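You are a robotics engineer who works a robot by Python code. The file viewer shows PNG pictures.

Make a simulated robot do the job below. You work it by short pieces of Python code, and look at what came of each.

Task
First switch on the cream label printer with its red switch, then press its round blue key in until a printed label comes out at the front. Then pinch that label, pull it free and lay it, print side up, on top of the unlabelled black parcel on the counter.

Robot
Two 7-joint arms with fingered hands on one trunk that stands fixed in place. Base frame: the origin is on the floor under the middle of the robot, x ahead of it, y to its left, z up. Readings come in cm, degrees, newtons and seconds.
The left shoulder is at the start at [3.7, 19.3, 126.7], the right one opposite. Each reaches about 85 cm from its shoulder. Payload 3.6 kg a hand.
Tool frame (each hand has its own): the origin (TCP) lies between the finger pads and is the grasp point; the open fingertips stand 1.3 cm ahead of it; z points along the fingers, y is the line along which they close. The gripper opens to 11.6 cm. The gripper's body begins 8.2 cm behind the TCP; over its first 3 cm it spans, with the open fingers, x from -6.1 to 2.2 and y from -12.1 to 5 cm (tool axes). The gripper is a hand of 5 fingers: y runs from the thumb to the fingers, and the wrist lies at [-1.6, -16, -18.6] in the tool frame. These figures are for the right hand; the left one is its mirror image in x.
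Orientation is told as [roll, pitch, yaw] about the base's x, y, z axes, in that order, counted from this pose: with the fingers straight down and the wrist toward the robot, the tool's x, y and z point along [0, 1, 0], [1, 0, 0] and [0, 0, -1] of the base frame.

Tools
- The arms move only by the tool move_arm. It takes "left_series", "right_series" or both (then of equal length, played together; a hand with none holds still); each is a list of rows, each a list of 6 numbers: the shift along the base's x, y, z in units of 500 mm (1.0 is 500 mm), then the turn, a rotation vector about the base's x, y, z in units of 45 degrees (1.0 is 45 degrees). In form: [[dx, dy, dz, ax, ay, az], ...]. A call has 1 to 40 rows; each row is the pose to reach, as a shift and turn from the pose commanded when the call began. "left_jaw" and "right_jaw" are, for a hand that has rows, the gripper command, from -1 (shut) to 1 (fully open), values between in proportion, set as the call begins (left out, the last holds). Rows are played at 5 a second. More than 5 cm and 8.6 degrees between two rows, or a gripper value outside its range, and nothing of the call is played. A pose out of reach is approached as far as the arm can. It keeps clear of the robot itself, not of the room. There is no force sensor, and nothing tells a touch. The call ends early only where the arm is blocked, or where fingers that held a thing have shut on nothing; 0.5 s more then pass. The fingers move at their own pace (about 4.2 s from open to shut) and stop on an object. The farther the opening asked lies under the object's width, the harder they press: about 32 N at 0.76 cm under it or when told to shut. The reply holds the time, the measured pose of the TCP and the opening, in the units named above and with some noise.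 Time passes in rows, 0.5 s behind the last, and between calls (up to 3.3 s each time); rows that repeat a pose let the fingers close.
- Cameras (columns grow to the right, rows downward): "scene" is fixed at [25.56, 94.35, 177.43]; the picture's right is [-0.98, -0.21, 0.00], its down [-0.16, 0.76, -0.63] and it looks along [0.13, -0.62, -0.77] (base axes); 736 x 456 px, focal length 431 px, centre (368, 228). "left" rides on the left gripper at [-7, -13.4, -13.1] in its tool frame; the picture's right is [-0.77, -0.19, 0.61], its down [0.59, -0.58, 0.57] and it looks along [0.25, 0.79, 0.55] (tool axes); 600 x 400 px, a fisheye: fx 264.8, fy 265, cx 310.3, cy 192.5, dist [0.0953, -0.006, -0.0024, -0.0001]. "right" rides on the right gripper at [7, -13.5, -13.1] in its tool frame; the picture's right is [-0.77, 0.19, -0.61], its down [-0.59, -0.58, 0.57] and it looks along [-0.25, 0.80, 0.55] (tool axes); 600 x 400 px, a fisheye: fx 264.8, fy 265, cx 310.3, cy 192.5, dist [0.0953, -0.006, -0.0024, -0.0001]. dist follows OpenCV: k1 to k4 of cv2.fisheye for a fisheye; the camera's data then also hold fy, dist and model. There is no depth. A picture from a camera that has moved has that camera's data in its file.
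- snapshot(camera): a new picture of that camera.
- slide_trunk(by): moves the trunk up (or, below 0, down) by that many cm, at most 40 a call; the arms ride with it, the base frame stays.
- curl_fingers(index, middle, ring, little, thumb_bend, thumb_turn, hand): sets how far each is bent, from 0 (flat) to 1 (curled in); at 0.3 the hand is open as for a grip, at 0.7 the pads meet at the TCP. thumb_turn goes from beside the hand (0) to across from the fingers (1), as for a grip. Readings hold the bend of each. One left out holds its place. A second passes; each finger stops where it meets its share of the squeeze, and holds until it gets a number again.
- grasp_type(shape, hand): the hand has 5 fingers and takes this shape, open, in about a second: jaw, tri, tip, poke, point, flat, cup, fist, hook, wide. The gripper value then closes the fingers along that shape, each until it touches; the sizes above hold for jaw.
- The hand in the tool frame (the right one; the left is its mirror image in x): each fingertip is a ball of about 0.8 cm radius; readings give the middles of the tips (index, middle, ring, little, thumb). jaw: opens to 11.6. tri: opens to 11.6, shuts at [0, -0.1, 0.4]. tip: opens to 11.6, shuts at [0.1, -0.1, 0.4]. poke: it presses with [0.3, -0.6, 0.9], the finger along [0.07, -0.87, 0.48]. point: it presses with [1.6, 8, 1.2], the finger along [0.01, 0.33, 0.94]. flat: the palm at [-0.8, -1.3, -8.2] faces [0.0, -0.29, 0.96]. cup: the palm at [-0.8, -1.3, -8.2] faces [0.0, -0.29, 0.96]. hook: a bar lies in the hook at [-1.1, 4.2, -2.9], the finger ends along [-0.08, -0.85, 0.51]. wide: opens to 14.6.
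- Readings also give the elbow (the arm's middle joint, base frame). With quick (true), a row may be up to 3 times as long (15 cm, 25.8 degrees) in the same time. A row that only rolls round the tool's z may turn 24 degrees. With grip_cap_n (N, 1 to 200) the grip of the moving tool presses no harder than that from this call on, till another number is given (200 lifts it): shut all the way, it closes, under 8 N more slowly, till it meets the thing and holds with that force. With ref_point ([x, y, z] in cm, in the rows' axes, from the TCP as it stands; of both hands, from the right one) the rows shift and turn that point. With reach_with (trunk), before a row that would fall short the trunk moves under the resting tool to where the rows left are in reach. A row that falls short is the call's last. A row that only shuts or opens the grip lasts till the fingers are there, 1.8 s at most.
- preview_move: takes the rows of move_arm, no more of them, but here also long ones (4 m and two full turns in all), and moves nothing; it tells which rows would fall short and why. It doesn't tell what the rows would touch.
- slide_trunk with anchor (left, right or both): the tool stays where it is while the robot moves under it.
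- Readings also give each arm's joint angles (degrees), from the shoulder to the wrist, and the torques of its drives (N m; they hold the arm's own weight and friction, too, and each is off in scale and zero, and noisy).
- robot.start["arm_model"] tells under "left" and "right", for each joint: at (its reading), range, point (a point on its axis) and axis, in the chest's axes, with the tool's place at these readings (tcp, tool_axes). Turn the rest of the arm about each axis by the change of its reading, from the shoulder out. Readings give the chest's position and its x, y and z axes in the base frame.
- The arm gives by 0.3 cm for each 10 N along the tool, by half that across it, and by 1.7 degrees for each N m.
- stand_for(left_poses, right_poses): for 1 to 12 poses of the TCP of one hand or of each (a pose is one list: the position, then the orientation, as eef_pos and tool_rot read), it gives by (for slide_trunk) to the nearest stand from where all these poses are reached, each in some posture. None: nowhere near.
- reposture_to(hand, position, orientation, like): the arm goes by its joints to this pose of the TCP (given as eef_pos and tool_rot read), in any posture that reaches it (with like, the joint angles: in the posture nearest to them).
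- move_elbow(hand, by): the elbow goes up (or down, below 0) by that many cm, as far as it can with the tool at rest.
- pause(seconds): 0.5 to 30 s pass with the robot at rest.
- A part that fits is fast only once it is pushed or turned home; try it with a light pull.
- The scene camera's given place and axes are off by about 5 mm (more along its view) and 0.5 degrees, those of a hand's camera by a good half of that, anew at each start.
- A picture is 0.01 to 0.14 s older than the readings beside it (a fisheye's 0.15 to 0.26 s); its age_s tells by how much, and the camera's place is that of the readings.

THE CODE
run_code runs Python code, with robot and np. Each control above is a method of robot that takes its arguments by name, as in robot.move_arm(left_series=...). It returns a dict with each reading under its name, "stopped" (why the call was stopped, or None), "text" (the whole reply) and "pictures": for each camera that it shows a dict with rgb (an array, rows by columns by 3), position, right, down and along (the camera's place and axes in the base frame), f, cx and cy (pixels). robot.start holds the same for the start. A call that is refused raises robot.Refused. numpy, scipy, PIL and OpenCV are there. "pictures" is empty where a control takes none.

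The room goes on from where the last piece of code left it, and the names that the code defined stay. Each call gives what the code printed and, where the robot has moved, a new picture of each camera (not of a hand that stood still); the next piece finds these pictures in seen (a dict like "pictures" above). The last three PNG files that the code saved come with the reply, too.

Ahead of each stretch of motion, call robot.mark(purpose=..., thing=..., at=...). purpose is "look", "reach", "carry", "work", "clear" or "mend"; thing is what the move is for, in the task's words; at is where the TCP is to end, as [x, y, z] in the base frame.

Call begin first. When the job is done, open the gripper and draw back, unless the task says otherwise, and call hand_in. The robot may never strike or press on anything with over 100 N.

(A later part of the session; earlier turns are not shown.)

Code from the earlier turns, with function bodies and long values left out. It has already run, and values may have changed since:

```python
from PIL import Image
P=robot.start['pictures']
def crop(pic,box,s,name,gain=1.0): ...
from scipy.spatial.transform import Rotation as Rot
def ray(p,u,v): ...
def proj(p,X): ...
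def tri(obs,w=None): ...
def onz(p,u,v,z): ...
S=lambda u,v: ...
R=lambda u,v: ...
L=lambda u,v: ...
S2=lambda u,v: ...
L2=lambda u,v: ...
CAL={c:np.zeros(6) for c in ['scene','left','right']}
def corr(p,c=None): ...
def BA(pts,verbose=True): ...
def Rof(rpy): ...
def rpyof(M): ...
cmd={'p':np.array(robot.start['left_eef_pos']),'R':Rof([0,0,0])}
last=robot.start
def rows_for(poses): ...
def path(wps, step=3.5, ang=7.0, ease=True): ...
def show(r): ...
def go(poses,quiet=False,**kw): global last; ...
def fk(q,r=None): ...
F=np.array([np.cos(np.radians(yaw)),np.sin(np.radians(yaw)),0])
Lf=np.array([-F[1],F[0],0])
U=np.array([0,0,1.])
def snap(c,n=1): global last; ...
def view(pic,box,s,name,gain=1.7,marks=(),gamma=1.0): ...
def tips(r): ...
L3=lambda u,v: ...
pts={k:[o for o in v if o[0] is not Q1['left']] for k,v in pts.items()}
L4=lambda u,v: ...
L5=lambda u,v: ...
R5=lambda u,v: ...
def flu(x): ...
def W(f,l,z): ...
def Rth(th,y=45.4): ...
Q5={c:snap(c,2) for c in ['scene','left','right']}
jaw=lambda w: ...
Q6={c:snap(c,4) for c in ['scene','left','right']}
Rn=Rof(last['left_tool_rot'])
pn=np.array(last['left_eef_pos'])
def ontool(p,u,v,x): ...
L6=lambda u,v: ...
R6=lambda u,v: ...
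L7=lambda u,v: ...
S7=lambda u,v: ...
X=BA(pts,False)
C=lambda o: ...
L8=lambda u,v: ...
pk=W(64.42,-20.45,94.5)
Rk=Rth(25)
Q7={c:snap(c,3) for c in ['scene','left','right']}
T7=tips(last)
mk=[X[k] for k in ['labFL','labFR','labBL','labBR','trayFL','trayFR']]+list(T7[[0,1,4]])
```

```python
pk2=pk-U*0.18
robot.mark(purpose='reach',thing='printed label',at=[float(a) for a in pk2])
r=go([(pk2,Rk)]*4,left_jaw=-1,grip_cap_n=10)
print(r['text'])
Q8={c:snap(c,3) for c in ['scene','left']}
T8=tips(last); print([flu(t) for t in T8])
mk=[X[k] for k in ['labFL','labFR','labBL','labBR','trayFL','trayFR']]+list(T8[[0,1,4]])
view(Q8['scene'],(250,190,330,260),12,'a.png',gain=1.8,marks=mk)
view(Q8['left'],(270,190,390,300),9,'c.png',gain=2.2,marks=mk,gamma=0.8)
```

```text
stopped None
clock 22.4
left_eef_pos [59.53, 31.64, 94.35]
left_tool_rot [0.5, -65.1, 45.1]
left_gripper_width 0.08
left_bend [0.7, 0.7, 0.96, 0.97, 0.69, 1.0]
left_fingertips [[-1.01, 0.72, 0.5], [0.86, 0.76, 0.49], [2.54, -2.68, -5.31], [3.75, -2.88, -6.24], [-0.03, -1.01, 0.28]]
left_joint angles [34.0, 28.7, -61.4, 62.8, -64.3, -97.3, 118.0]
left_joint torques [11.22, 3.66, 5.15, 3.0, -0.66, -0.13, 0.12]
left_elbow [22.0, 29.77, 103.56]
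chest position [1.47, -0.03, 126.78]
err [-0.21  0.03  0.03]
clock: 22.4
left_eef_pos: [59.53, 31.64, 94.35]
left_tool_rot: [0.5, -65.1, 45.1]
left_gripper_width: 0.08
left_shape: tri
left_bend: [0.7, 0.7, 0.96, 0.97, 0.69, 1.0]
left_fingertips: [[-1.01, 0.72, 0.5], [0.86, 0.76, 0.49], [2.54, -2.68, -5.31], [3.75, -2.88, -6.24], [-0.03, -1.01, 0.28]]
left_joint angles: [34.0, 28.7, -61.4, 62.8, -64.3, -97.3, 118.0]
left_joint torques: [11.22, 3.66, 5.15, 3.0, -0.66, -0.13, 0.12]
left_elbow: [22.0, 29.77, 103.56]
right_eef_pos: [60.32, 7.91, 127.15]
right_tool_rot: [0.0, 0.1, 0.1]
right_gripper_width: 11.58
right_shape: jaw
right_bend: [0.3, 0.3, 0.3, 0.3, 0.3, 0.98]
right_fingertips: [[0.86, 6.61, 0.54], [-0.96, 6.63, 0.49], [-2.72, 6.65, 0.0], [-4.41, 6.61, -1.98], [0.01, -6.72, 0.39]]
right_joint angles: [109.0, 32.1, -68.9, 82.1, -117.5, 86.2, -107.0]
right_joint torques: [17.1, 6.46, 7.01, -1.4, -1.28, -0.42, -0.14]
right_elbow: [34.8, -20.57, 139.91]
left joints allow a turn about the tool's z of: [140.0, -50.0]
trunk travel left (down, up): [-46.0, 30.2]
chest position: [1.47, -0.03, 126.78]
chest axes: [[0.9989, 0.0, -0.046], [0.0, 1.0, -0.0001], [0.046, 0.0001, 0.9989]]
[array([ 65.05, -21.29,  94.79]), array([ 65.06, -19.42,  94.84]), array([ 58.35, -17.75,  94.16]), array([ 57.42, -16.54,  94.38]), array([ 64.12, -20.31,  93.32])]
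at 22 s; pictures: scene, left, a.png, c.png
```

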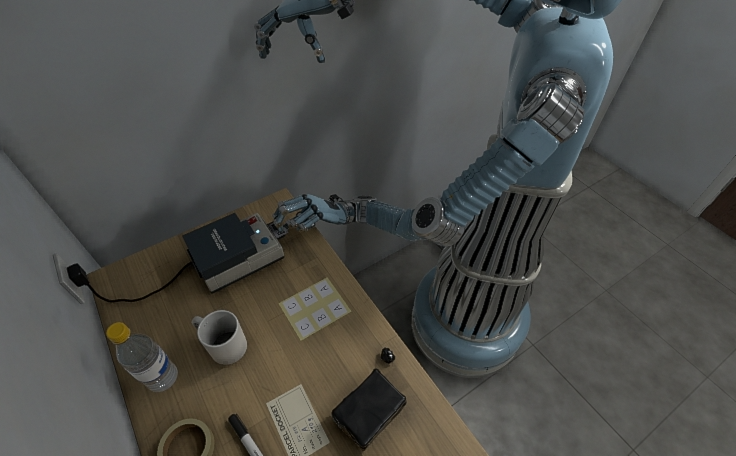

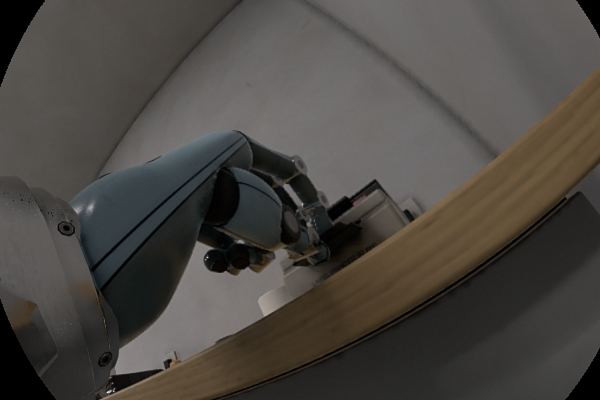

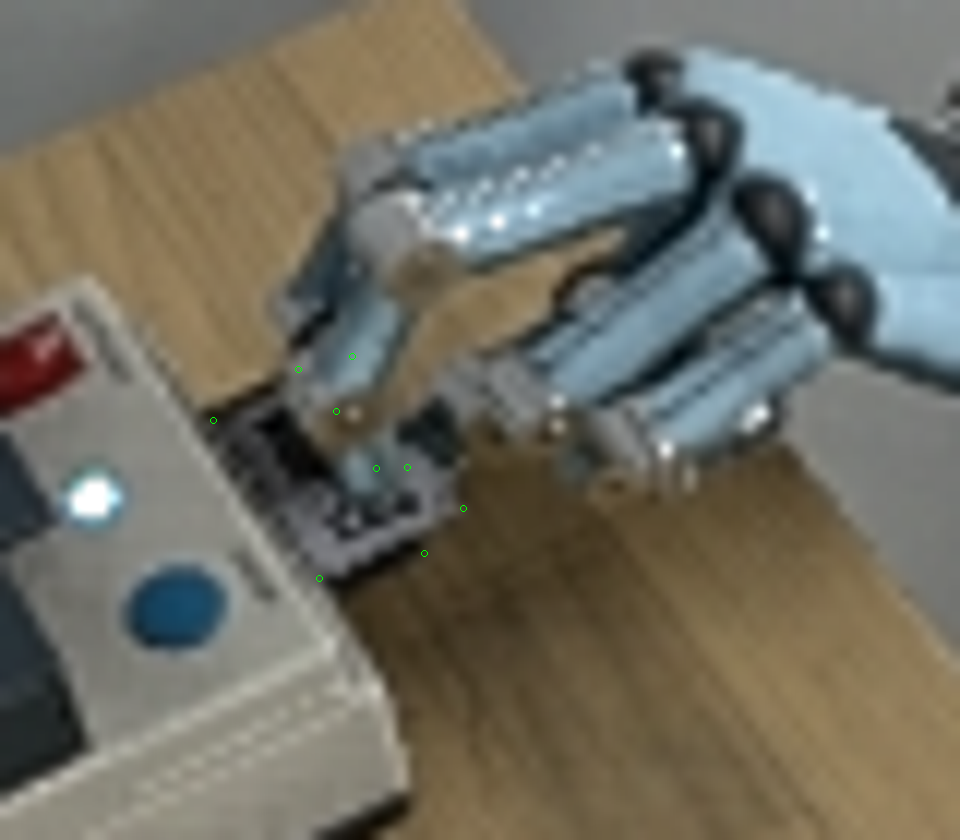

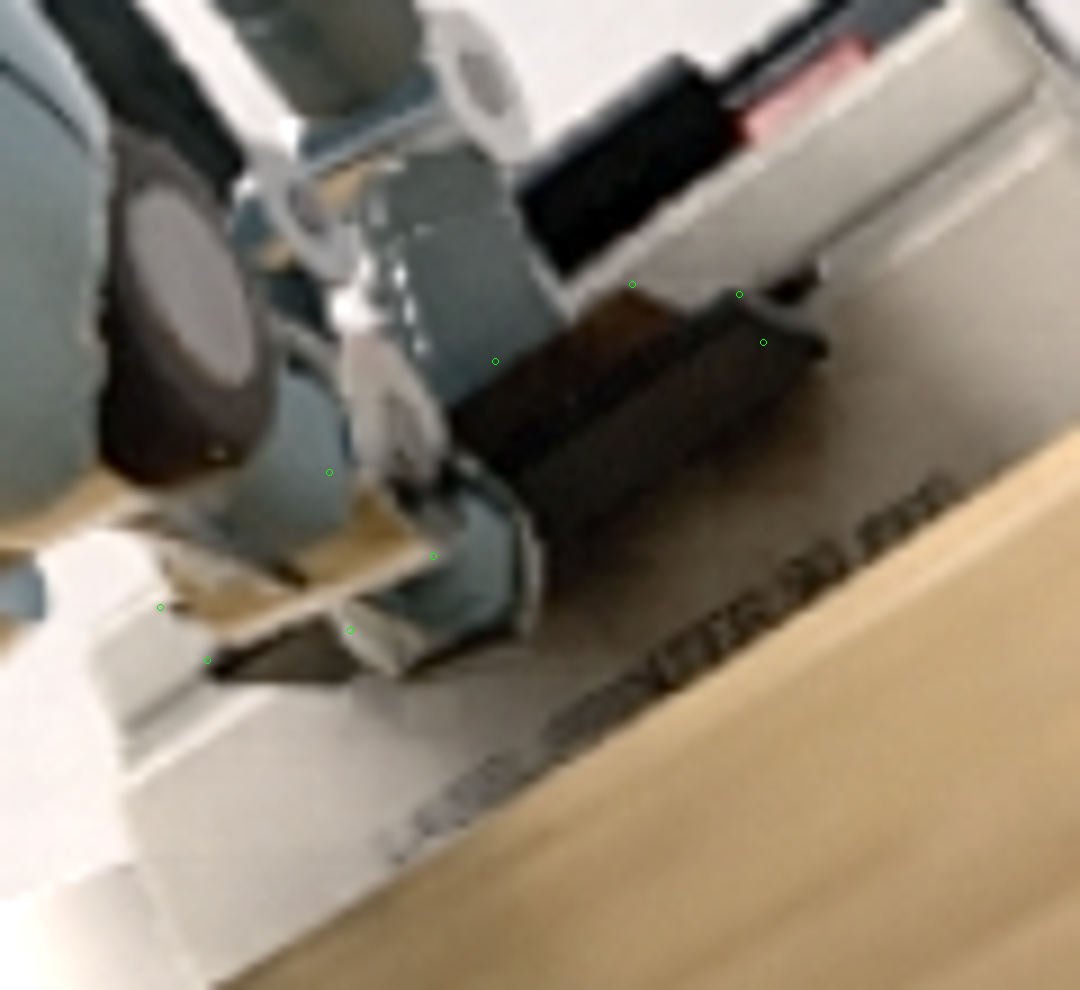

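```python
p1=pk2-F*1.3+U*0.3
robot.mark(purpose='work',thing='printed label',at=[float(a) for a in p1])
r=go(path([(p1,Rk)],step=0.4))
Q9={c:snap(c,3) for c in ['scene','left']}
T9=tips(last); print([flu(t) for t in T9])
mk=[X[k] for k in ['labFL','labFR','labBL','labBR','trayFL','trayFR']]+list(T9[[0,1,4]])
view(Q9['scene'],(250,190,330,260),12,'a.png',gain=1.8,marks=mk)
view(Q9['left'],(270,190,390,300),9,'c.png',gain=2.2,marks=mk,gamma=0.8)
```

```text
stopped None
clock 24.0
left_eef_pos [58.83, 30.77, 94.62]
left_tool_rot [0.4, -65.1, 45.1]
left_gripper_width 0.0
left_bend [0.7, 0.7, 1.0, 1.0, 0.69, 1.0]
left_fingertips [[-1.04, 0.69, 0.42], [0.81, 0.71, 0.4], [2.56, -2.61, -6.5], [3.76, -2.6, -7.15], [-0.02, -0.74, 0.26]]
left_joint angles [33.3, 28.8, -61.6, 65.6, -65.0, -98.9, 116.0]
left_joint torques [10.73, 2.78, 4.75, 3.22, -0.67, -0.16, 0.16]
left_elbow [21.4, 29.98, 103.02]
chest position [1.47, -0.02, 126.77]
err [0.   0.08 0.  ]
[array([ 63.85, -21.44,  95.07]), array([ 63.84, -19.59,  95.1 ]), array([ 56.19, -17.83,  95.  ]), array([ 55.6 , -16.63,  95.28]), array([ 63.11, -20.41,  93.84])]
at 24 s; pictures: scene, left, a.png, c.png
```

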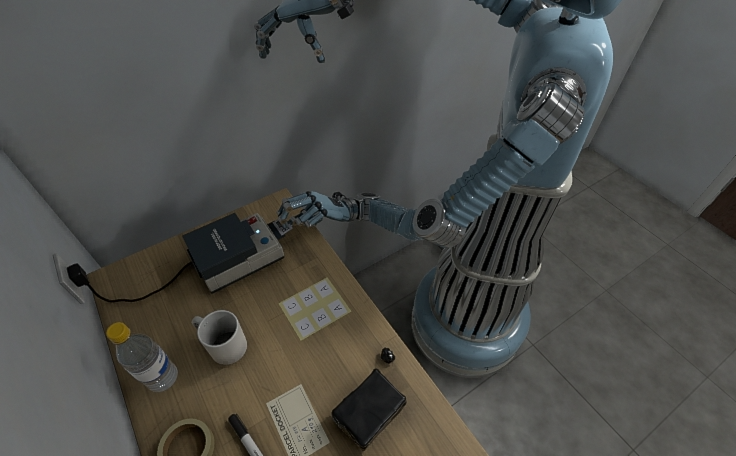

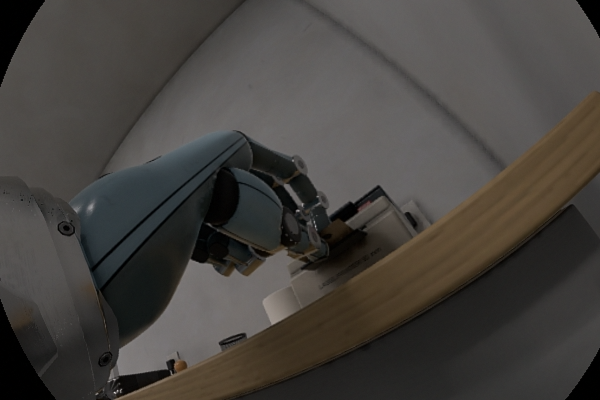

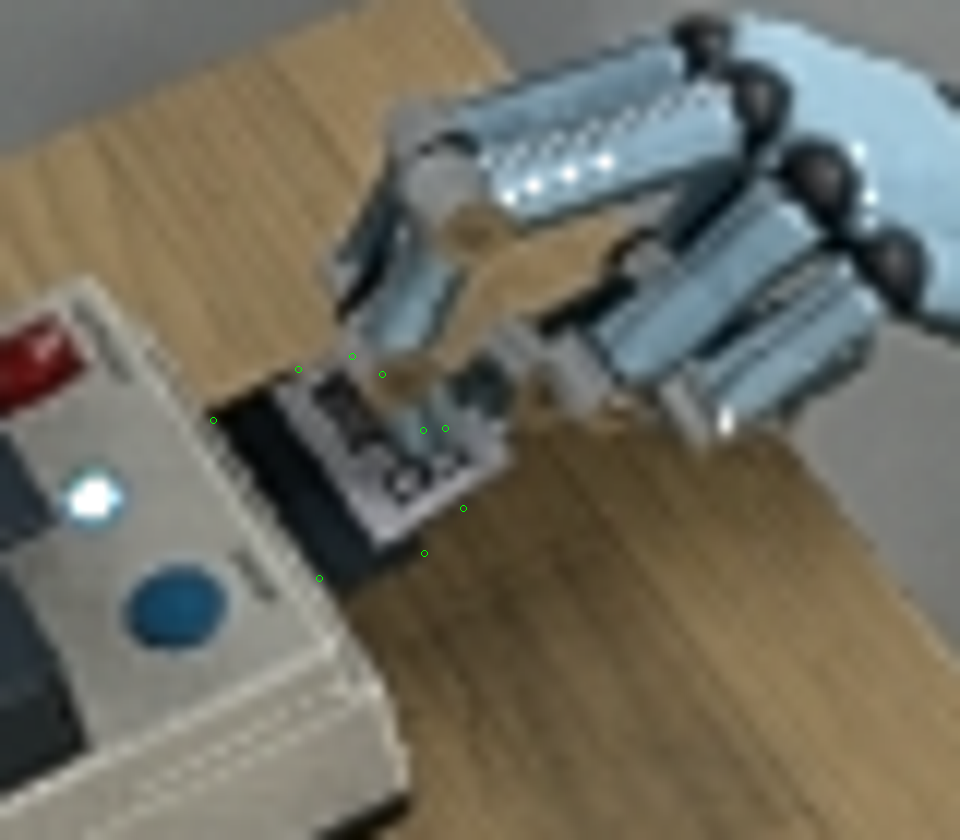

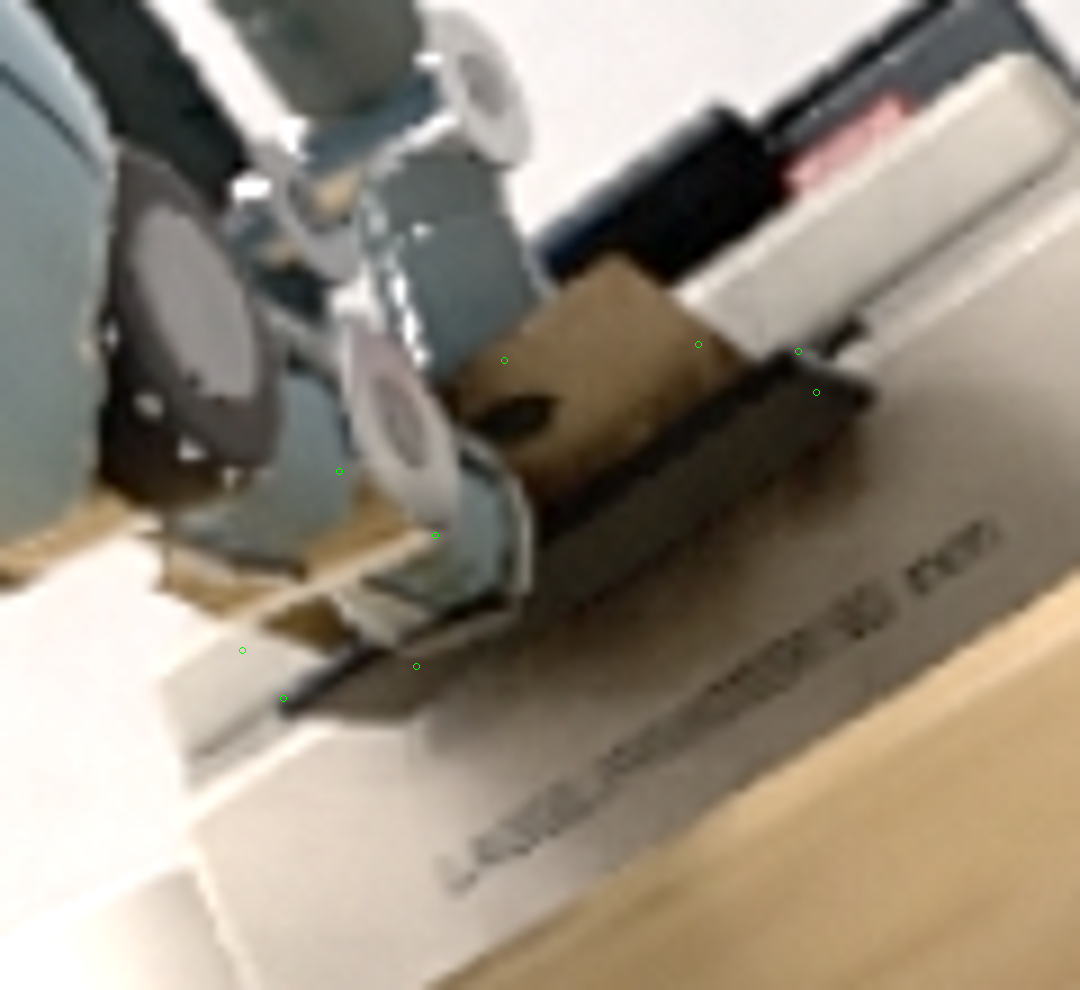

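```python
PC=np.array([29.6,69.5,94.0]); hd=56.6
G=np.array([np.cos(np.radians(hd)),np.sin(np.radians(hd)),0]); H=np.array([-G[1],G[0],0])
Rl=Rth(40,hd)
ph=PC-G*0.8+U*5.0
p1=cmd['p'].copy()
lift=[(p1-F*a+U*b,Rk) for a,b in [(0.15,0.3),(0.4,0.8),(0.8,1.6)]]
# smooth arc to the parcel
b0=lift[-1][0]; b1=b0-F*3+U*8; b2=ph-Lf*10-F*2+U*3; b3=ph
tt=np.linspace(0,1,400)[:,None]; B=(1-tt)**3*b0+3*(1-tt)**2*tt*b1+3*(1-tt)*tt**2*b2+tt**3*b3
sl=np.concatenate([[0],np.cumsum(np.linalg.norm(np.diff(B,axis=0),axis=1))])
v=np.array([.4,.6,.8]+[1]*13+[.8,.6,.4,.2]); s=np.cumsum(v)/v.sum()
rv=Rot.from_matrix(Rl@Rk.T).as_rotvec()
arc=[(np.array([np.interp(f*sl[-1],sl,B[:,i]) for i in range(3)]),Rot.from_rotvec(rv*min(1,f*1.15)).as_matrix()@Rk) for f in s]
ps=lift+arc
print(sl[-1]); print(np.array([flu(p) for p,_ in ps])[::2])
pv=robot.preview_move(left_series=rows_for(ps))['text']; print(pv)
if pv.startswith('every row is in reach'):
    robot.mark(purpose='carry',thing='printed label',at=[float(a) for a in ph])
    r=go(ps)
    Q10={c:snap(c,3) for c in ['scene','left']}
    T10=tips(last); print(T10)
    view(Q10['scene'],(310,330,440,456),8,'a.png',gain=1.8,marks=[PC],gamma=0.8)
    view(Q10['left'],(230,180,430,360),5.5,'c.png',gain=2.0,marks=[PC],gamma=0.8)
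```

```text
50.81934492454213
[[ 62.97 -20.45  94.92]
 [ 62.32 -20.45  96.22]
 [ 61.7  -18.98  98.64]
 [ 61.95 -13.93 100.55]
 [ 62.75  -8.   101.4 ]
 [ 63.73  -2.04 101.71]
 [ 64.82   3.91 101.7 ]
 [ 65.96   9.85 101.44]
 [ 67.14  15.76 100.95]
 [ 68.35  21.64 100.21]
 [ 69.18  25.72  99.45]
 [ 69.53  27.45  99.  ]]
every row is in reach
left fingertips at the last pose, as now bent (base frame): [[30.4, 69.0, 99.3], [28.8, 70.0, 99.3], [23.3, 64.8, 101.2], [22.0, 65.0, 101.5], [29.0, 68.7, 98.3]]
stopped None
clock 28.9
left_eef_pos [29.05, 68.8, 98.84]
left_tool_rot [-0.3, -50.1, 56.6]
left_gripper_width 0.0
left_bend [0.71, 0.71, 1.0, 1.0, 0.7, 1.0]
left_fingertips [[-1.01, 0.31, 0.37], [1.02, 0.57, 0.42], [2.59, -2.53, -6.49], [3.79, -2.72, -7.26], [0.04, -0.73, 0.2]]
left_joint angles [-29.9, 81.7, -24.2, 100.3, -44.7, -82.9, 145.7]
left_joint torques [0.39, 12.82, 7.23, 0.28, -0.83, -1.23, 0.14]
left_elbow [-2.79, 49.86, 122.27]
chest position [1.47, 0.02, 126.82]
err [-0.11 -0.03 -0.16]
[[ 30.16  68.64  98.84]
 [ 28.58  69.94  99.  ]
 [ 23.23  64.74 101.05]
 [ 21.84  64.81 101.4 ]
 [ 28.84  68.56  98.15]]
at 29 s; pictures: scene, left, a.png, c.png
```

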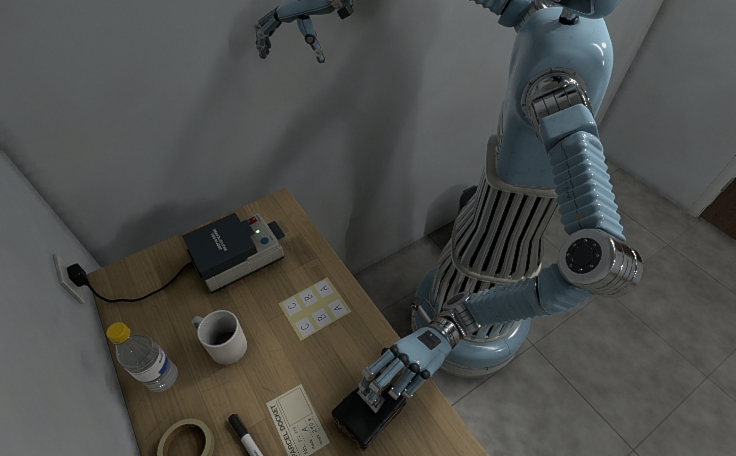

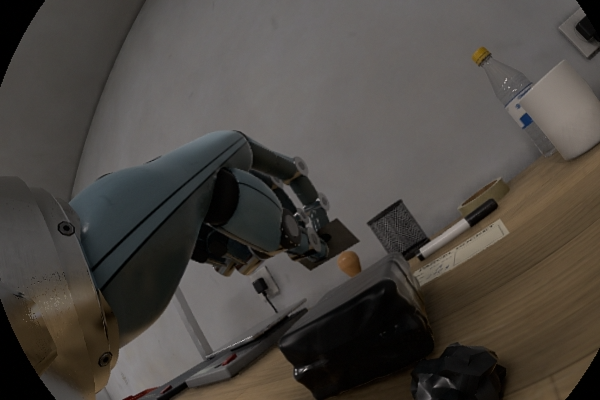

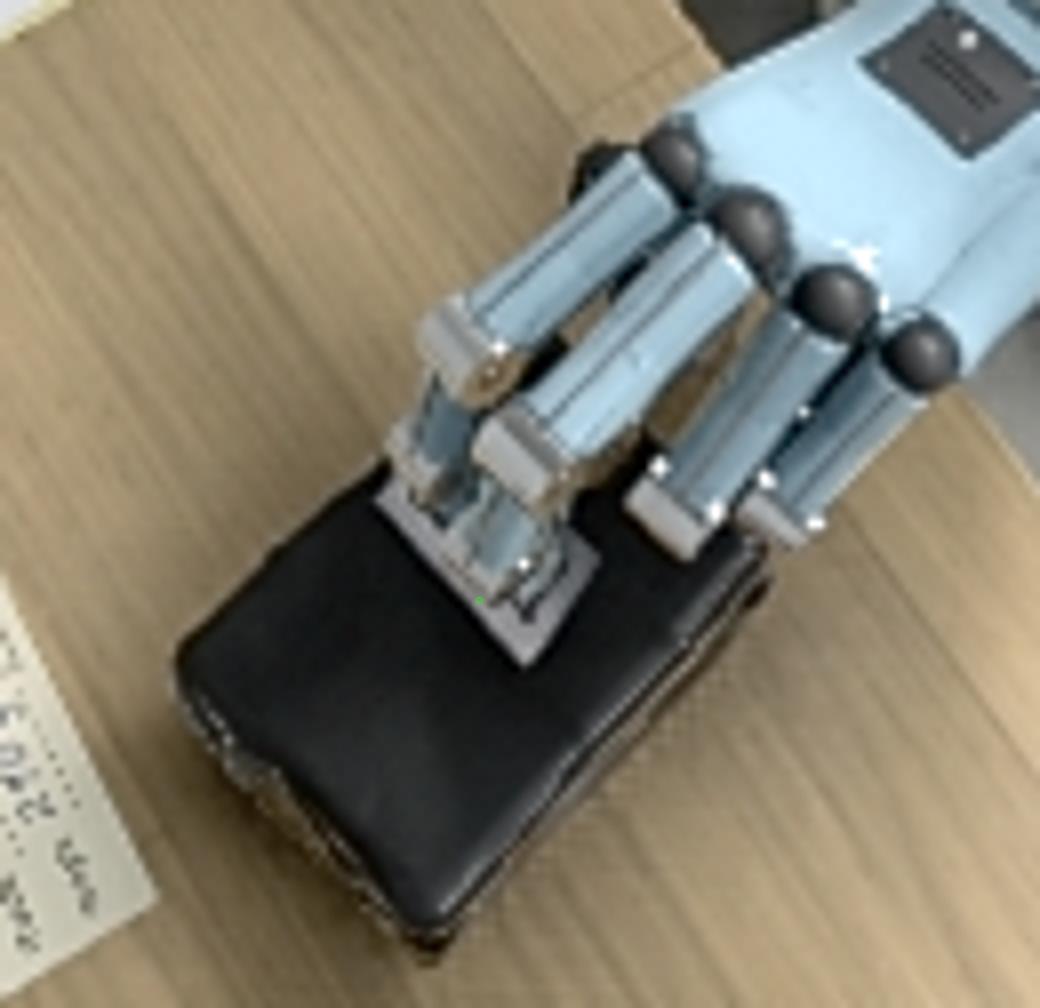

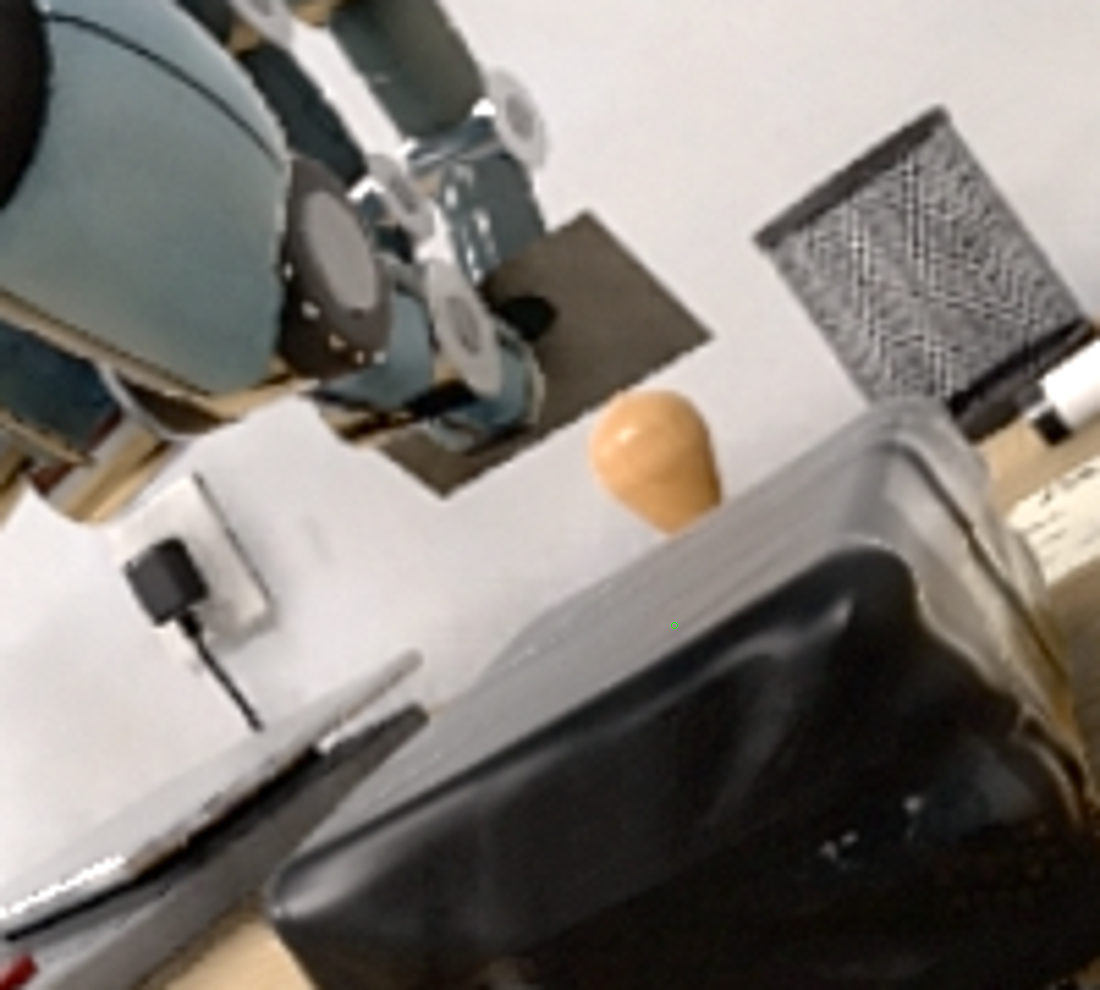

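```python
S9=lambda u,v:(corr(Q10['scene']),310+u/8,330+v/8)
L9=lambda u,v:(corr(Q10['left']),230+u/5.5,180+v/5.5)
gh=lambda x:np.array([(x-PC)@G,(x-PC)@H,x[2]])
for n,o in {'farR':[S9(372,500),L9(715,335)],'farL':[S9(527,669),L9(445,499)],'nearL':[S9(603,556),L9(318,410)],
  'pB':[C(S2(630,547)),L9(880,540)],'pC':[C(S2(778,690)),L9(272,890)],'pA':[S9(178,660),L9(915,400)],'pD':[S9(425,925),L9(515,635)]}.items():
    x,e=tri(o); print(n,gh(x),np.array(e).ravel())
print('tcp',gh(np.array(last['left_eef_pos'])),[gh(t) for t in T10])
print('cam',gh(Q10['left']['position']))
print('ball',gh(tri([C(S2(688,475)),(corr(Q10['left']),460,385)])[0]))
# height of the top's far outline
for uv in [(600,575),(700,517),(800,462)]:
    o,d=ray(*L9(*uv)); print([gh(o+d*(g-(o-PC)@G)/(d@G)) for g in (3,5.3)])
for uv in [(450,770),(600,680),(750,595)]:
    o,d=ray(*L9(*uv)); print([gh(o+d*(g-(o-PC)@G)/(d@G)) for g in (-5.3,)])
```

```text
farR [ 0.85 -2.63 97.09] [ 0.2  0.1  0.4 -0.3]
farL [ 1.04  2.43 97.24] [-0.3 -0.2 -0.6  0.5]
nearL [-1.44  2.29 99.19] [-0.4 -0.2 -0.9  0.7]
pB [-5.55 -3.99 94.47] [-0.6 -0.5 -2.   2. ]
pC [-5.61  3.93 94.38] [-0.1 -0.  -0.2  0.2]
pA [ 5.95 -3.88 94.25] [ 0.2  0.2  0.4 -0.3]
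pD [ 5.77  4.42 94.49] [ 1.5  0.6  2.2 -1.7]
tcp [-0.89  0.07 98.84] [array([-0.41, -0.94, 98.84]), array([-0.2 ,  1.09, 99.  ]), array([ -7.48,   2.7 , 101.05]), array([ -8.19,   3.9 , 101.4 ]), array([-1.2 ,  0.11, 98.15])]
cam [-19.48  -6.87  97.18]
ball [-10.66  -5.19  90.61]
[array([ 3.  ,  1.63, 94.87]), array([ 5.3 ,  2.49, 94.65])]
[array([ 3.  , -0.32, 94.82]), array([ 5.3 ,  0.34, 94.6 ])]
[array([ 3.  , -2.16, 94.72]), array([ 5.3 , -1.68, 94.49])]
[array([-5.3 ,  1.25, 94.62])]
[array([-5.3 , -0.81, 94.69])]
[array([-5.3 , -2.68, 94.67])]
at 29 s; pictures: none, as the robot has not moved
```

```python
Rl2=Rth(48,hd)
pl=cmd['p']+G*1.3+H*0.15-U*2.1
robot.mark(purpose='carry',thing='printed label',at=[float(a) for a in pl])
r=go(path([(pl,Rl2)],step=0.9,ang=3))
Q11={c:snap(c,2) for c in ['scene','left']}
T11=tips(last); print([gh(t) for t in T11])
view(Q11['scene'],(310,330,440,456),8,'a.png',gain=1.8,gamma=0.8)
view(Q11['left'],(230,180,430,360),5.5,'c.png',gain=2.0,gamma=0.8)
```

```text
stopped None
clock 30.3
left_eef_pos [29.88, 70.01, 96.71]
left_tool_rot [-0.2, -41.8, 56.8]
left_gripper_width 0.0
left_bend [0.71, 0.71, 1.0, 1.0, 0.7, 1.0]
left_fingertips [[-1.01, 0.31, 0.37], [1.02, 0.57, 0.42], [2.59, -2.53, -6.49], [3.79, -2.72, -7.26], [0.04, -0.73, 0.2]]
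left_joint angles [-30.0, 84.1, -23.0, 99.3, -37.7, -74.3, 145.5]
left_joint torques [0.6, 12.99, 7.17, 0.38, -0.81, -1.36, 0.14]
left_elbow [-2.21, 50.19, 123.29]
chest position [1.47, 0.01, 126.82]
err [ 0.13  0.01 -0.19]
[array([ 1.06, -0.96, 96.64]), array([ 1.28,  1.07, 96.77]), array([-5.63,  2.64, 99.86]), array([ -6.29,   3.84, 100.3 ]), array([ 0.17,  0.08, 96.07])]
at 30 s; pictures: scene, left, a.png, c.png
```

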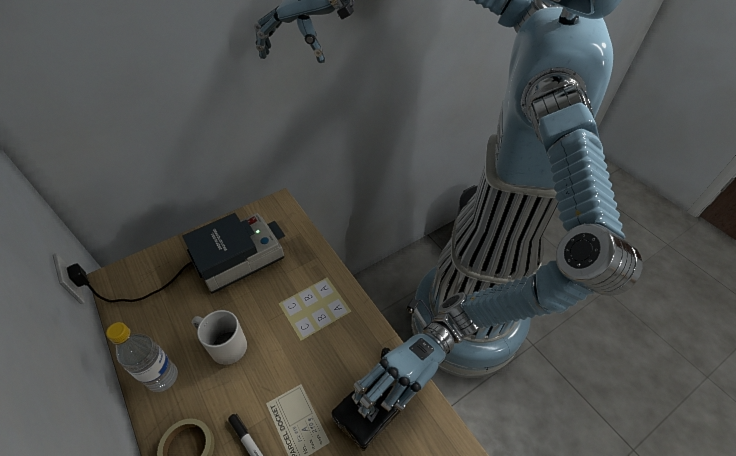

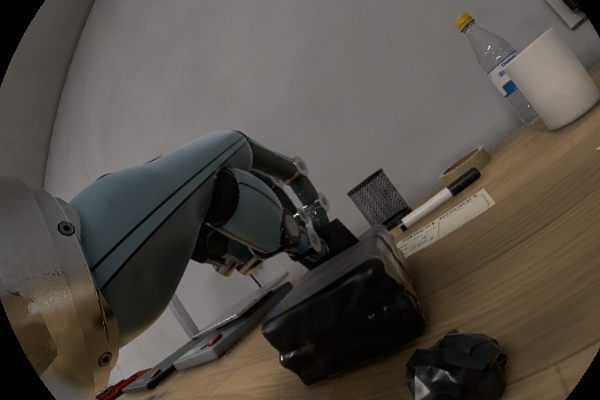

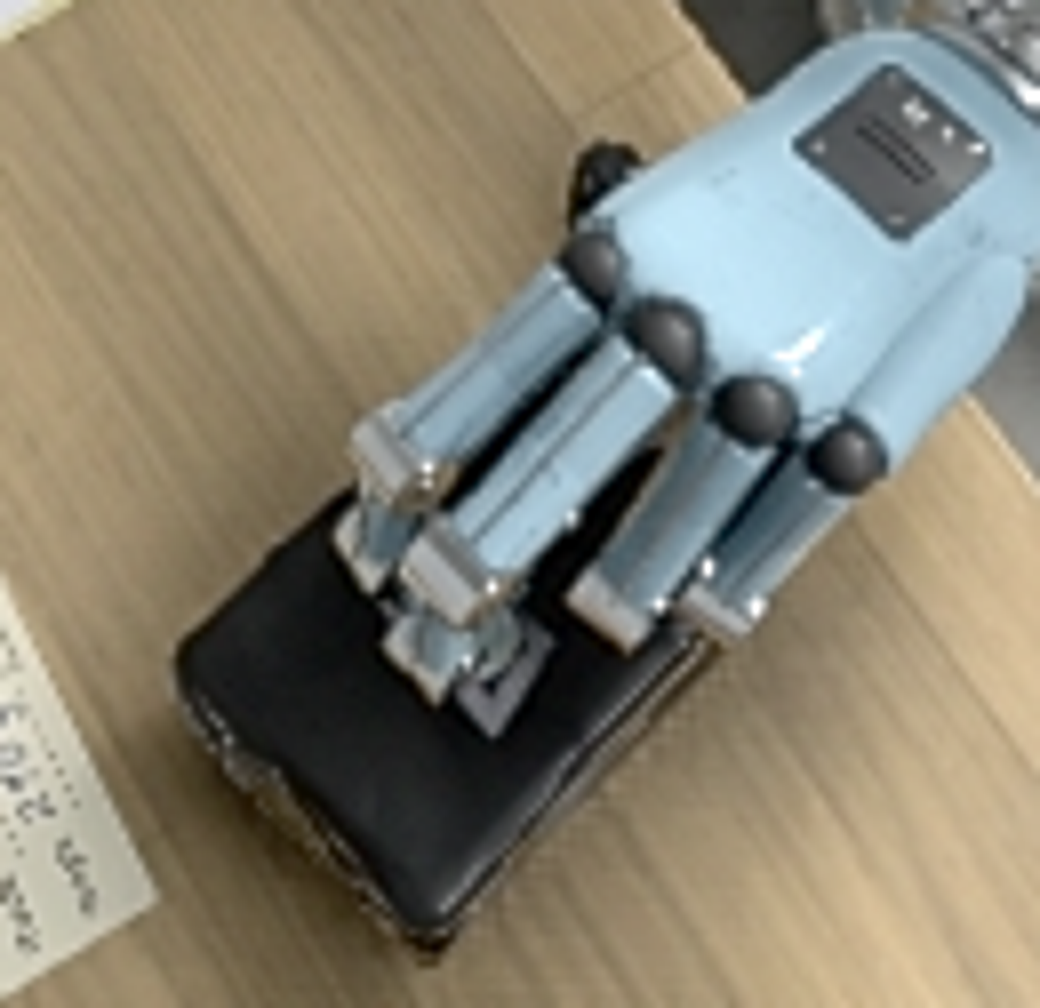

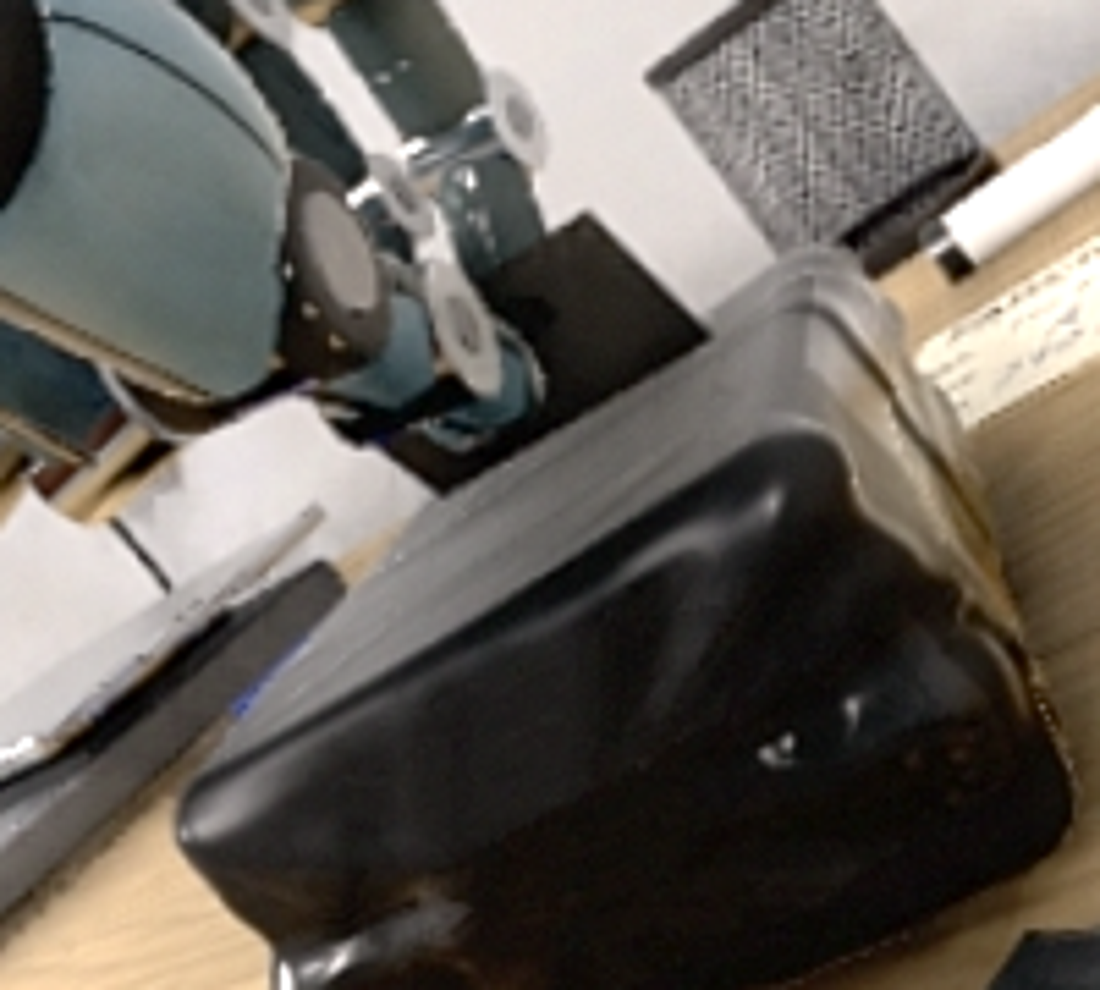

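```python
p0=cmd['p'].copy()
ps=[(p0-G*a+U*b,Rl2) for a,b in [(0,0.0),(0.1,0.18),(0.4,0.38),(0.9,0.55),(1.7,0.6),(2.6,0.7),(3.2,0.85)]]
robot.mark(purpose='clear',thing='printed label',at=[float(a) for a in ps[-1][0]])
r=go(ps,left_jaw=jaw(2.4))
Q12={c:snap(c,2) for c in ['scene','left']}
T12=tips(last); print([gh(t) for t in T12])
view(Q12['scene'],(310,330,440,456),8,'a.png',gain=1.8,gamma=0.8)
view(Q12['left'],(230,180,430,360),5.5,'c.png',gain=2.0,gamma=0.8)
```

```text
stopped None
clock 33.2
left_eef_pos [27.94, 67.4, 97.93]
left_tool_rot [-0.1, -41.9, 56.8]
left_gripper_width 2.51
left_bend [0.62, 0.62, 0.95, 0.96, 0.6, 1.0]
left_fingertips [[-0.96, 1.96, 0.5], [0.98, 2.06, 0.44], [2.53, -2.63, -5.2], [3.81, -2.91, -6.02], [0.03, -2.07, 0.33]]
left_joint angles [-34.9, 87.3, -22.9, 106.9, -36.6, -81.0, 146.4]
left_joint torques [0.95, 10.73, 6.18, 0.22, -1.02, -1.22, 0.24]
left_elbow [-2.3, 50.19, 125.06]
chest position [1.38, 0.13, 126.94]
err [-0.05  0.07  0.18]
[array([-0.87, -0.72, 98.87]), array([-0.84,  1.22, 98.98]), array([ -8.1 ,   2.75, 100.04]), array([ -8.86,   4.03, 100.46]), array([-3.99,  0.25, 96.3 ])]
at 33 s; pictures: scene, left, a.png, c.png
```

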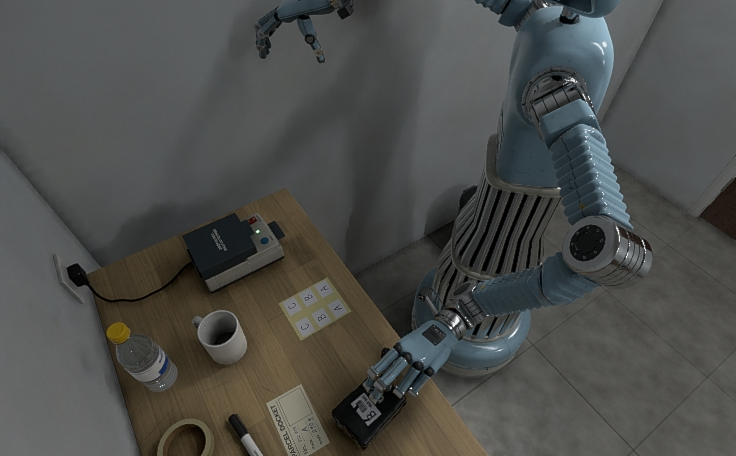

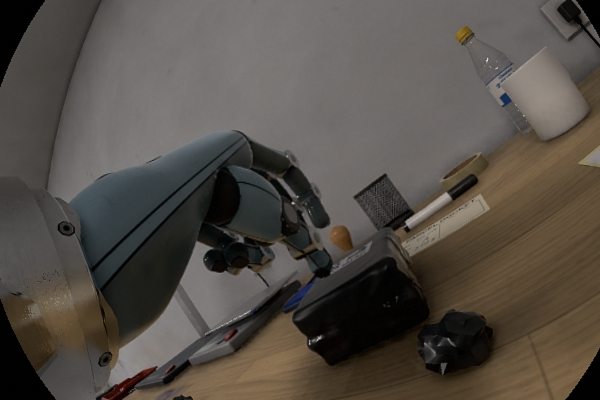

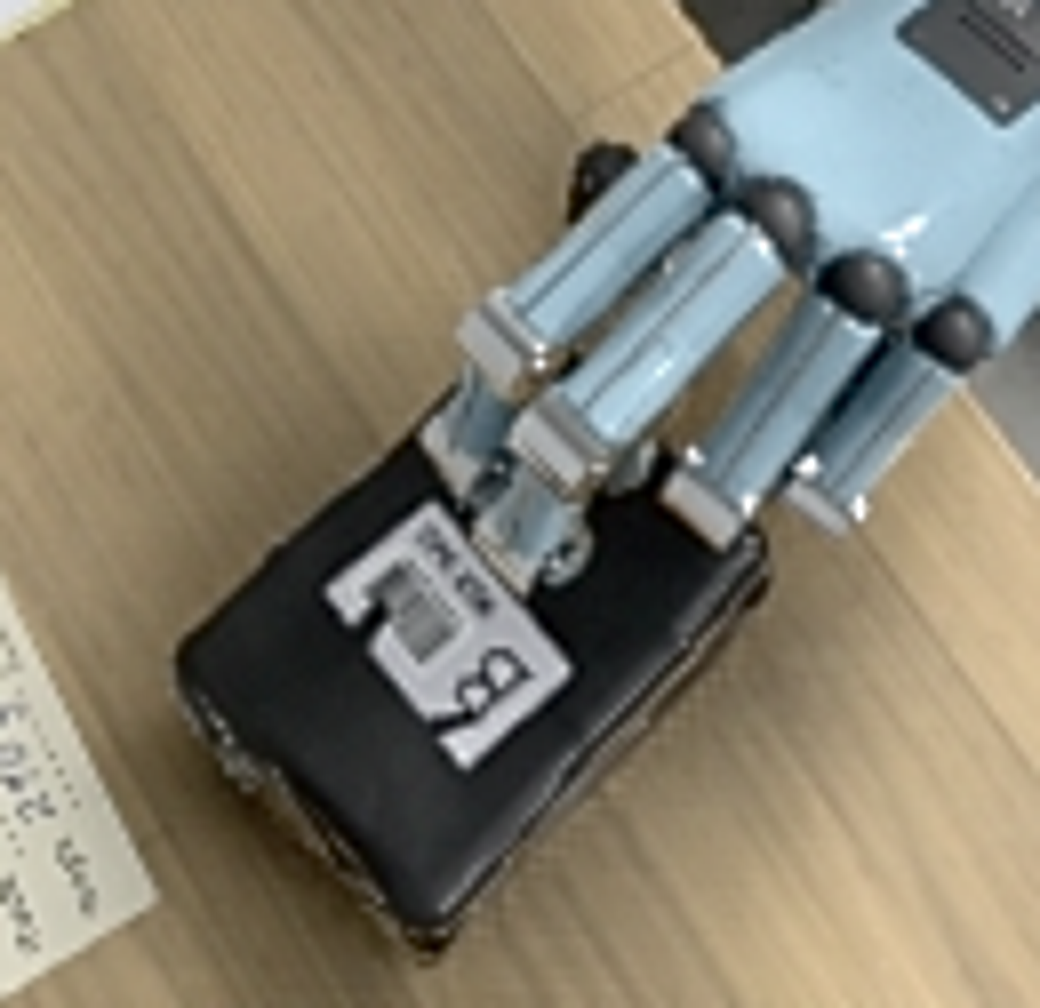

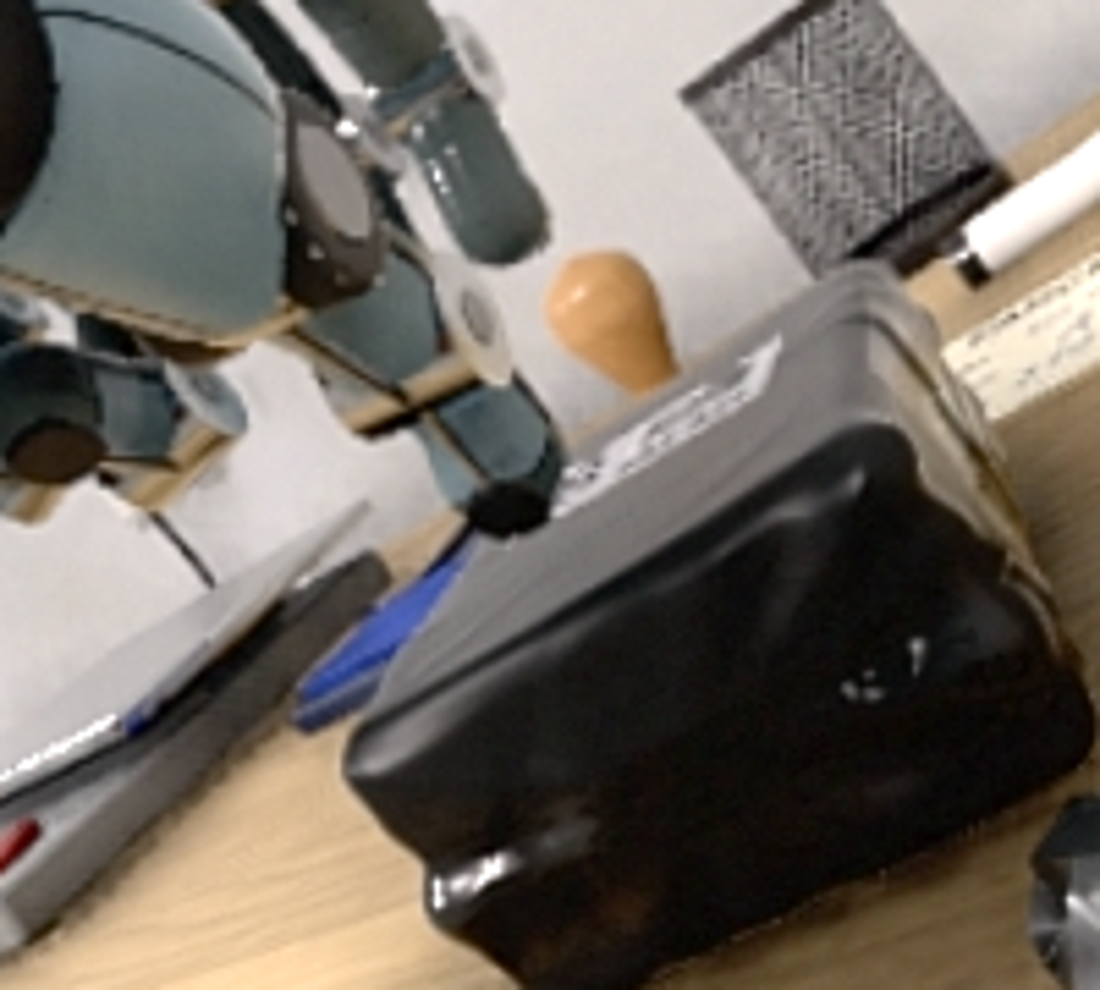

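```python
p0=cmd['p'].copy()
pe=p0+U*14-G*4-H*7
ps=path([(p0+U*3-G*1,Rl2),(pe,Rth(58,48))],step=2.0)
pv=robot.preview_move(left_series=rows_for(ps))['text']; print(pv)
if pv.startswith('every row is in reach'):
    robot.mark(purpose='clear',thing='black parcel with the label',at=[float(a) for a in pe])
    r=go(ps,left_jaw=1)
    Q13={c:snap(c,3) for c in ['scene','left','right']}
    view(Q13['scene'],(310,330,440,456),8,'a.png',gain=1.8,gamma=0.8)
    view(Q13['right'],(0,110,130,260),6,'b.png',gain=1.8)
    Image.fromarray(np.clip((Q13['scene']['rgb']+P['scene']['rgb'])*0.8,0,255).astype(np.uint8)).crop((40,170,500,456)).resize((1150,715),Image.BICUBIC).save('c.png')
```

```text
every row is in reach
left fingertips at the last pose, as now bent (base frame): [[33.7, 61.0, 112.4], [32.2, 62.3, 112.5], [26.4, 58.1, 114.8], [25.1, 58.5, 115.3], [30.6, 59.0, 110.5]]
stopped None
clock 35.8
left_eef_pos [31.45, 60.2, 111.74]
left_tool_rot [0.0, -31.7, 48.2]
left_gripper_width 11.61
left_bend [0.3, 0.3, 0.95, 0.96, 0.3, 0.98]
left_fingertips [[-0.91, 6.61, 0.56], [0.88, 6.48, 0.55], [2.53, -2.63, -5.2], [3.81, -2.91, -6.02], [-0.02, -6.69, 0.33]]
left_joint angles [-15.2, 138.9, -52.4, 135.4, -16.9, -75.3, 172.5]
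left_joint torques [3.45, 10.25, 3.45, -2.02, -0.22, -1.66, 0.14]
left_elbow [9.35, 42.15, 147.69]
chest position [1.43, -0.06, 126.75]
err [-0.18  0.06 -0.01]
at 36 s; pictures: scene, left, a.png, b.png, c.png
```

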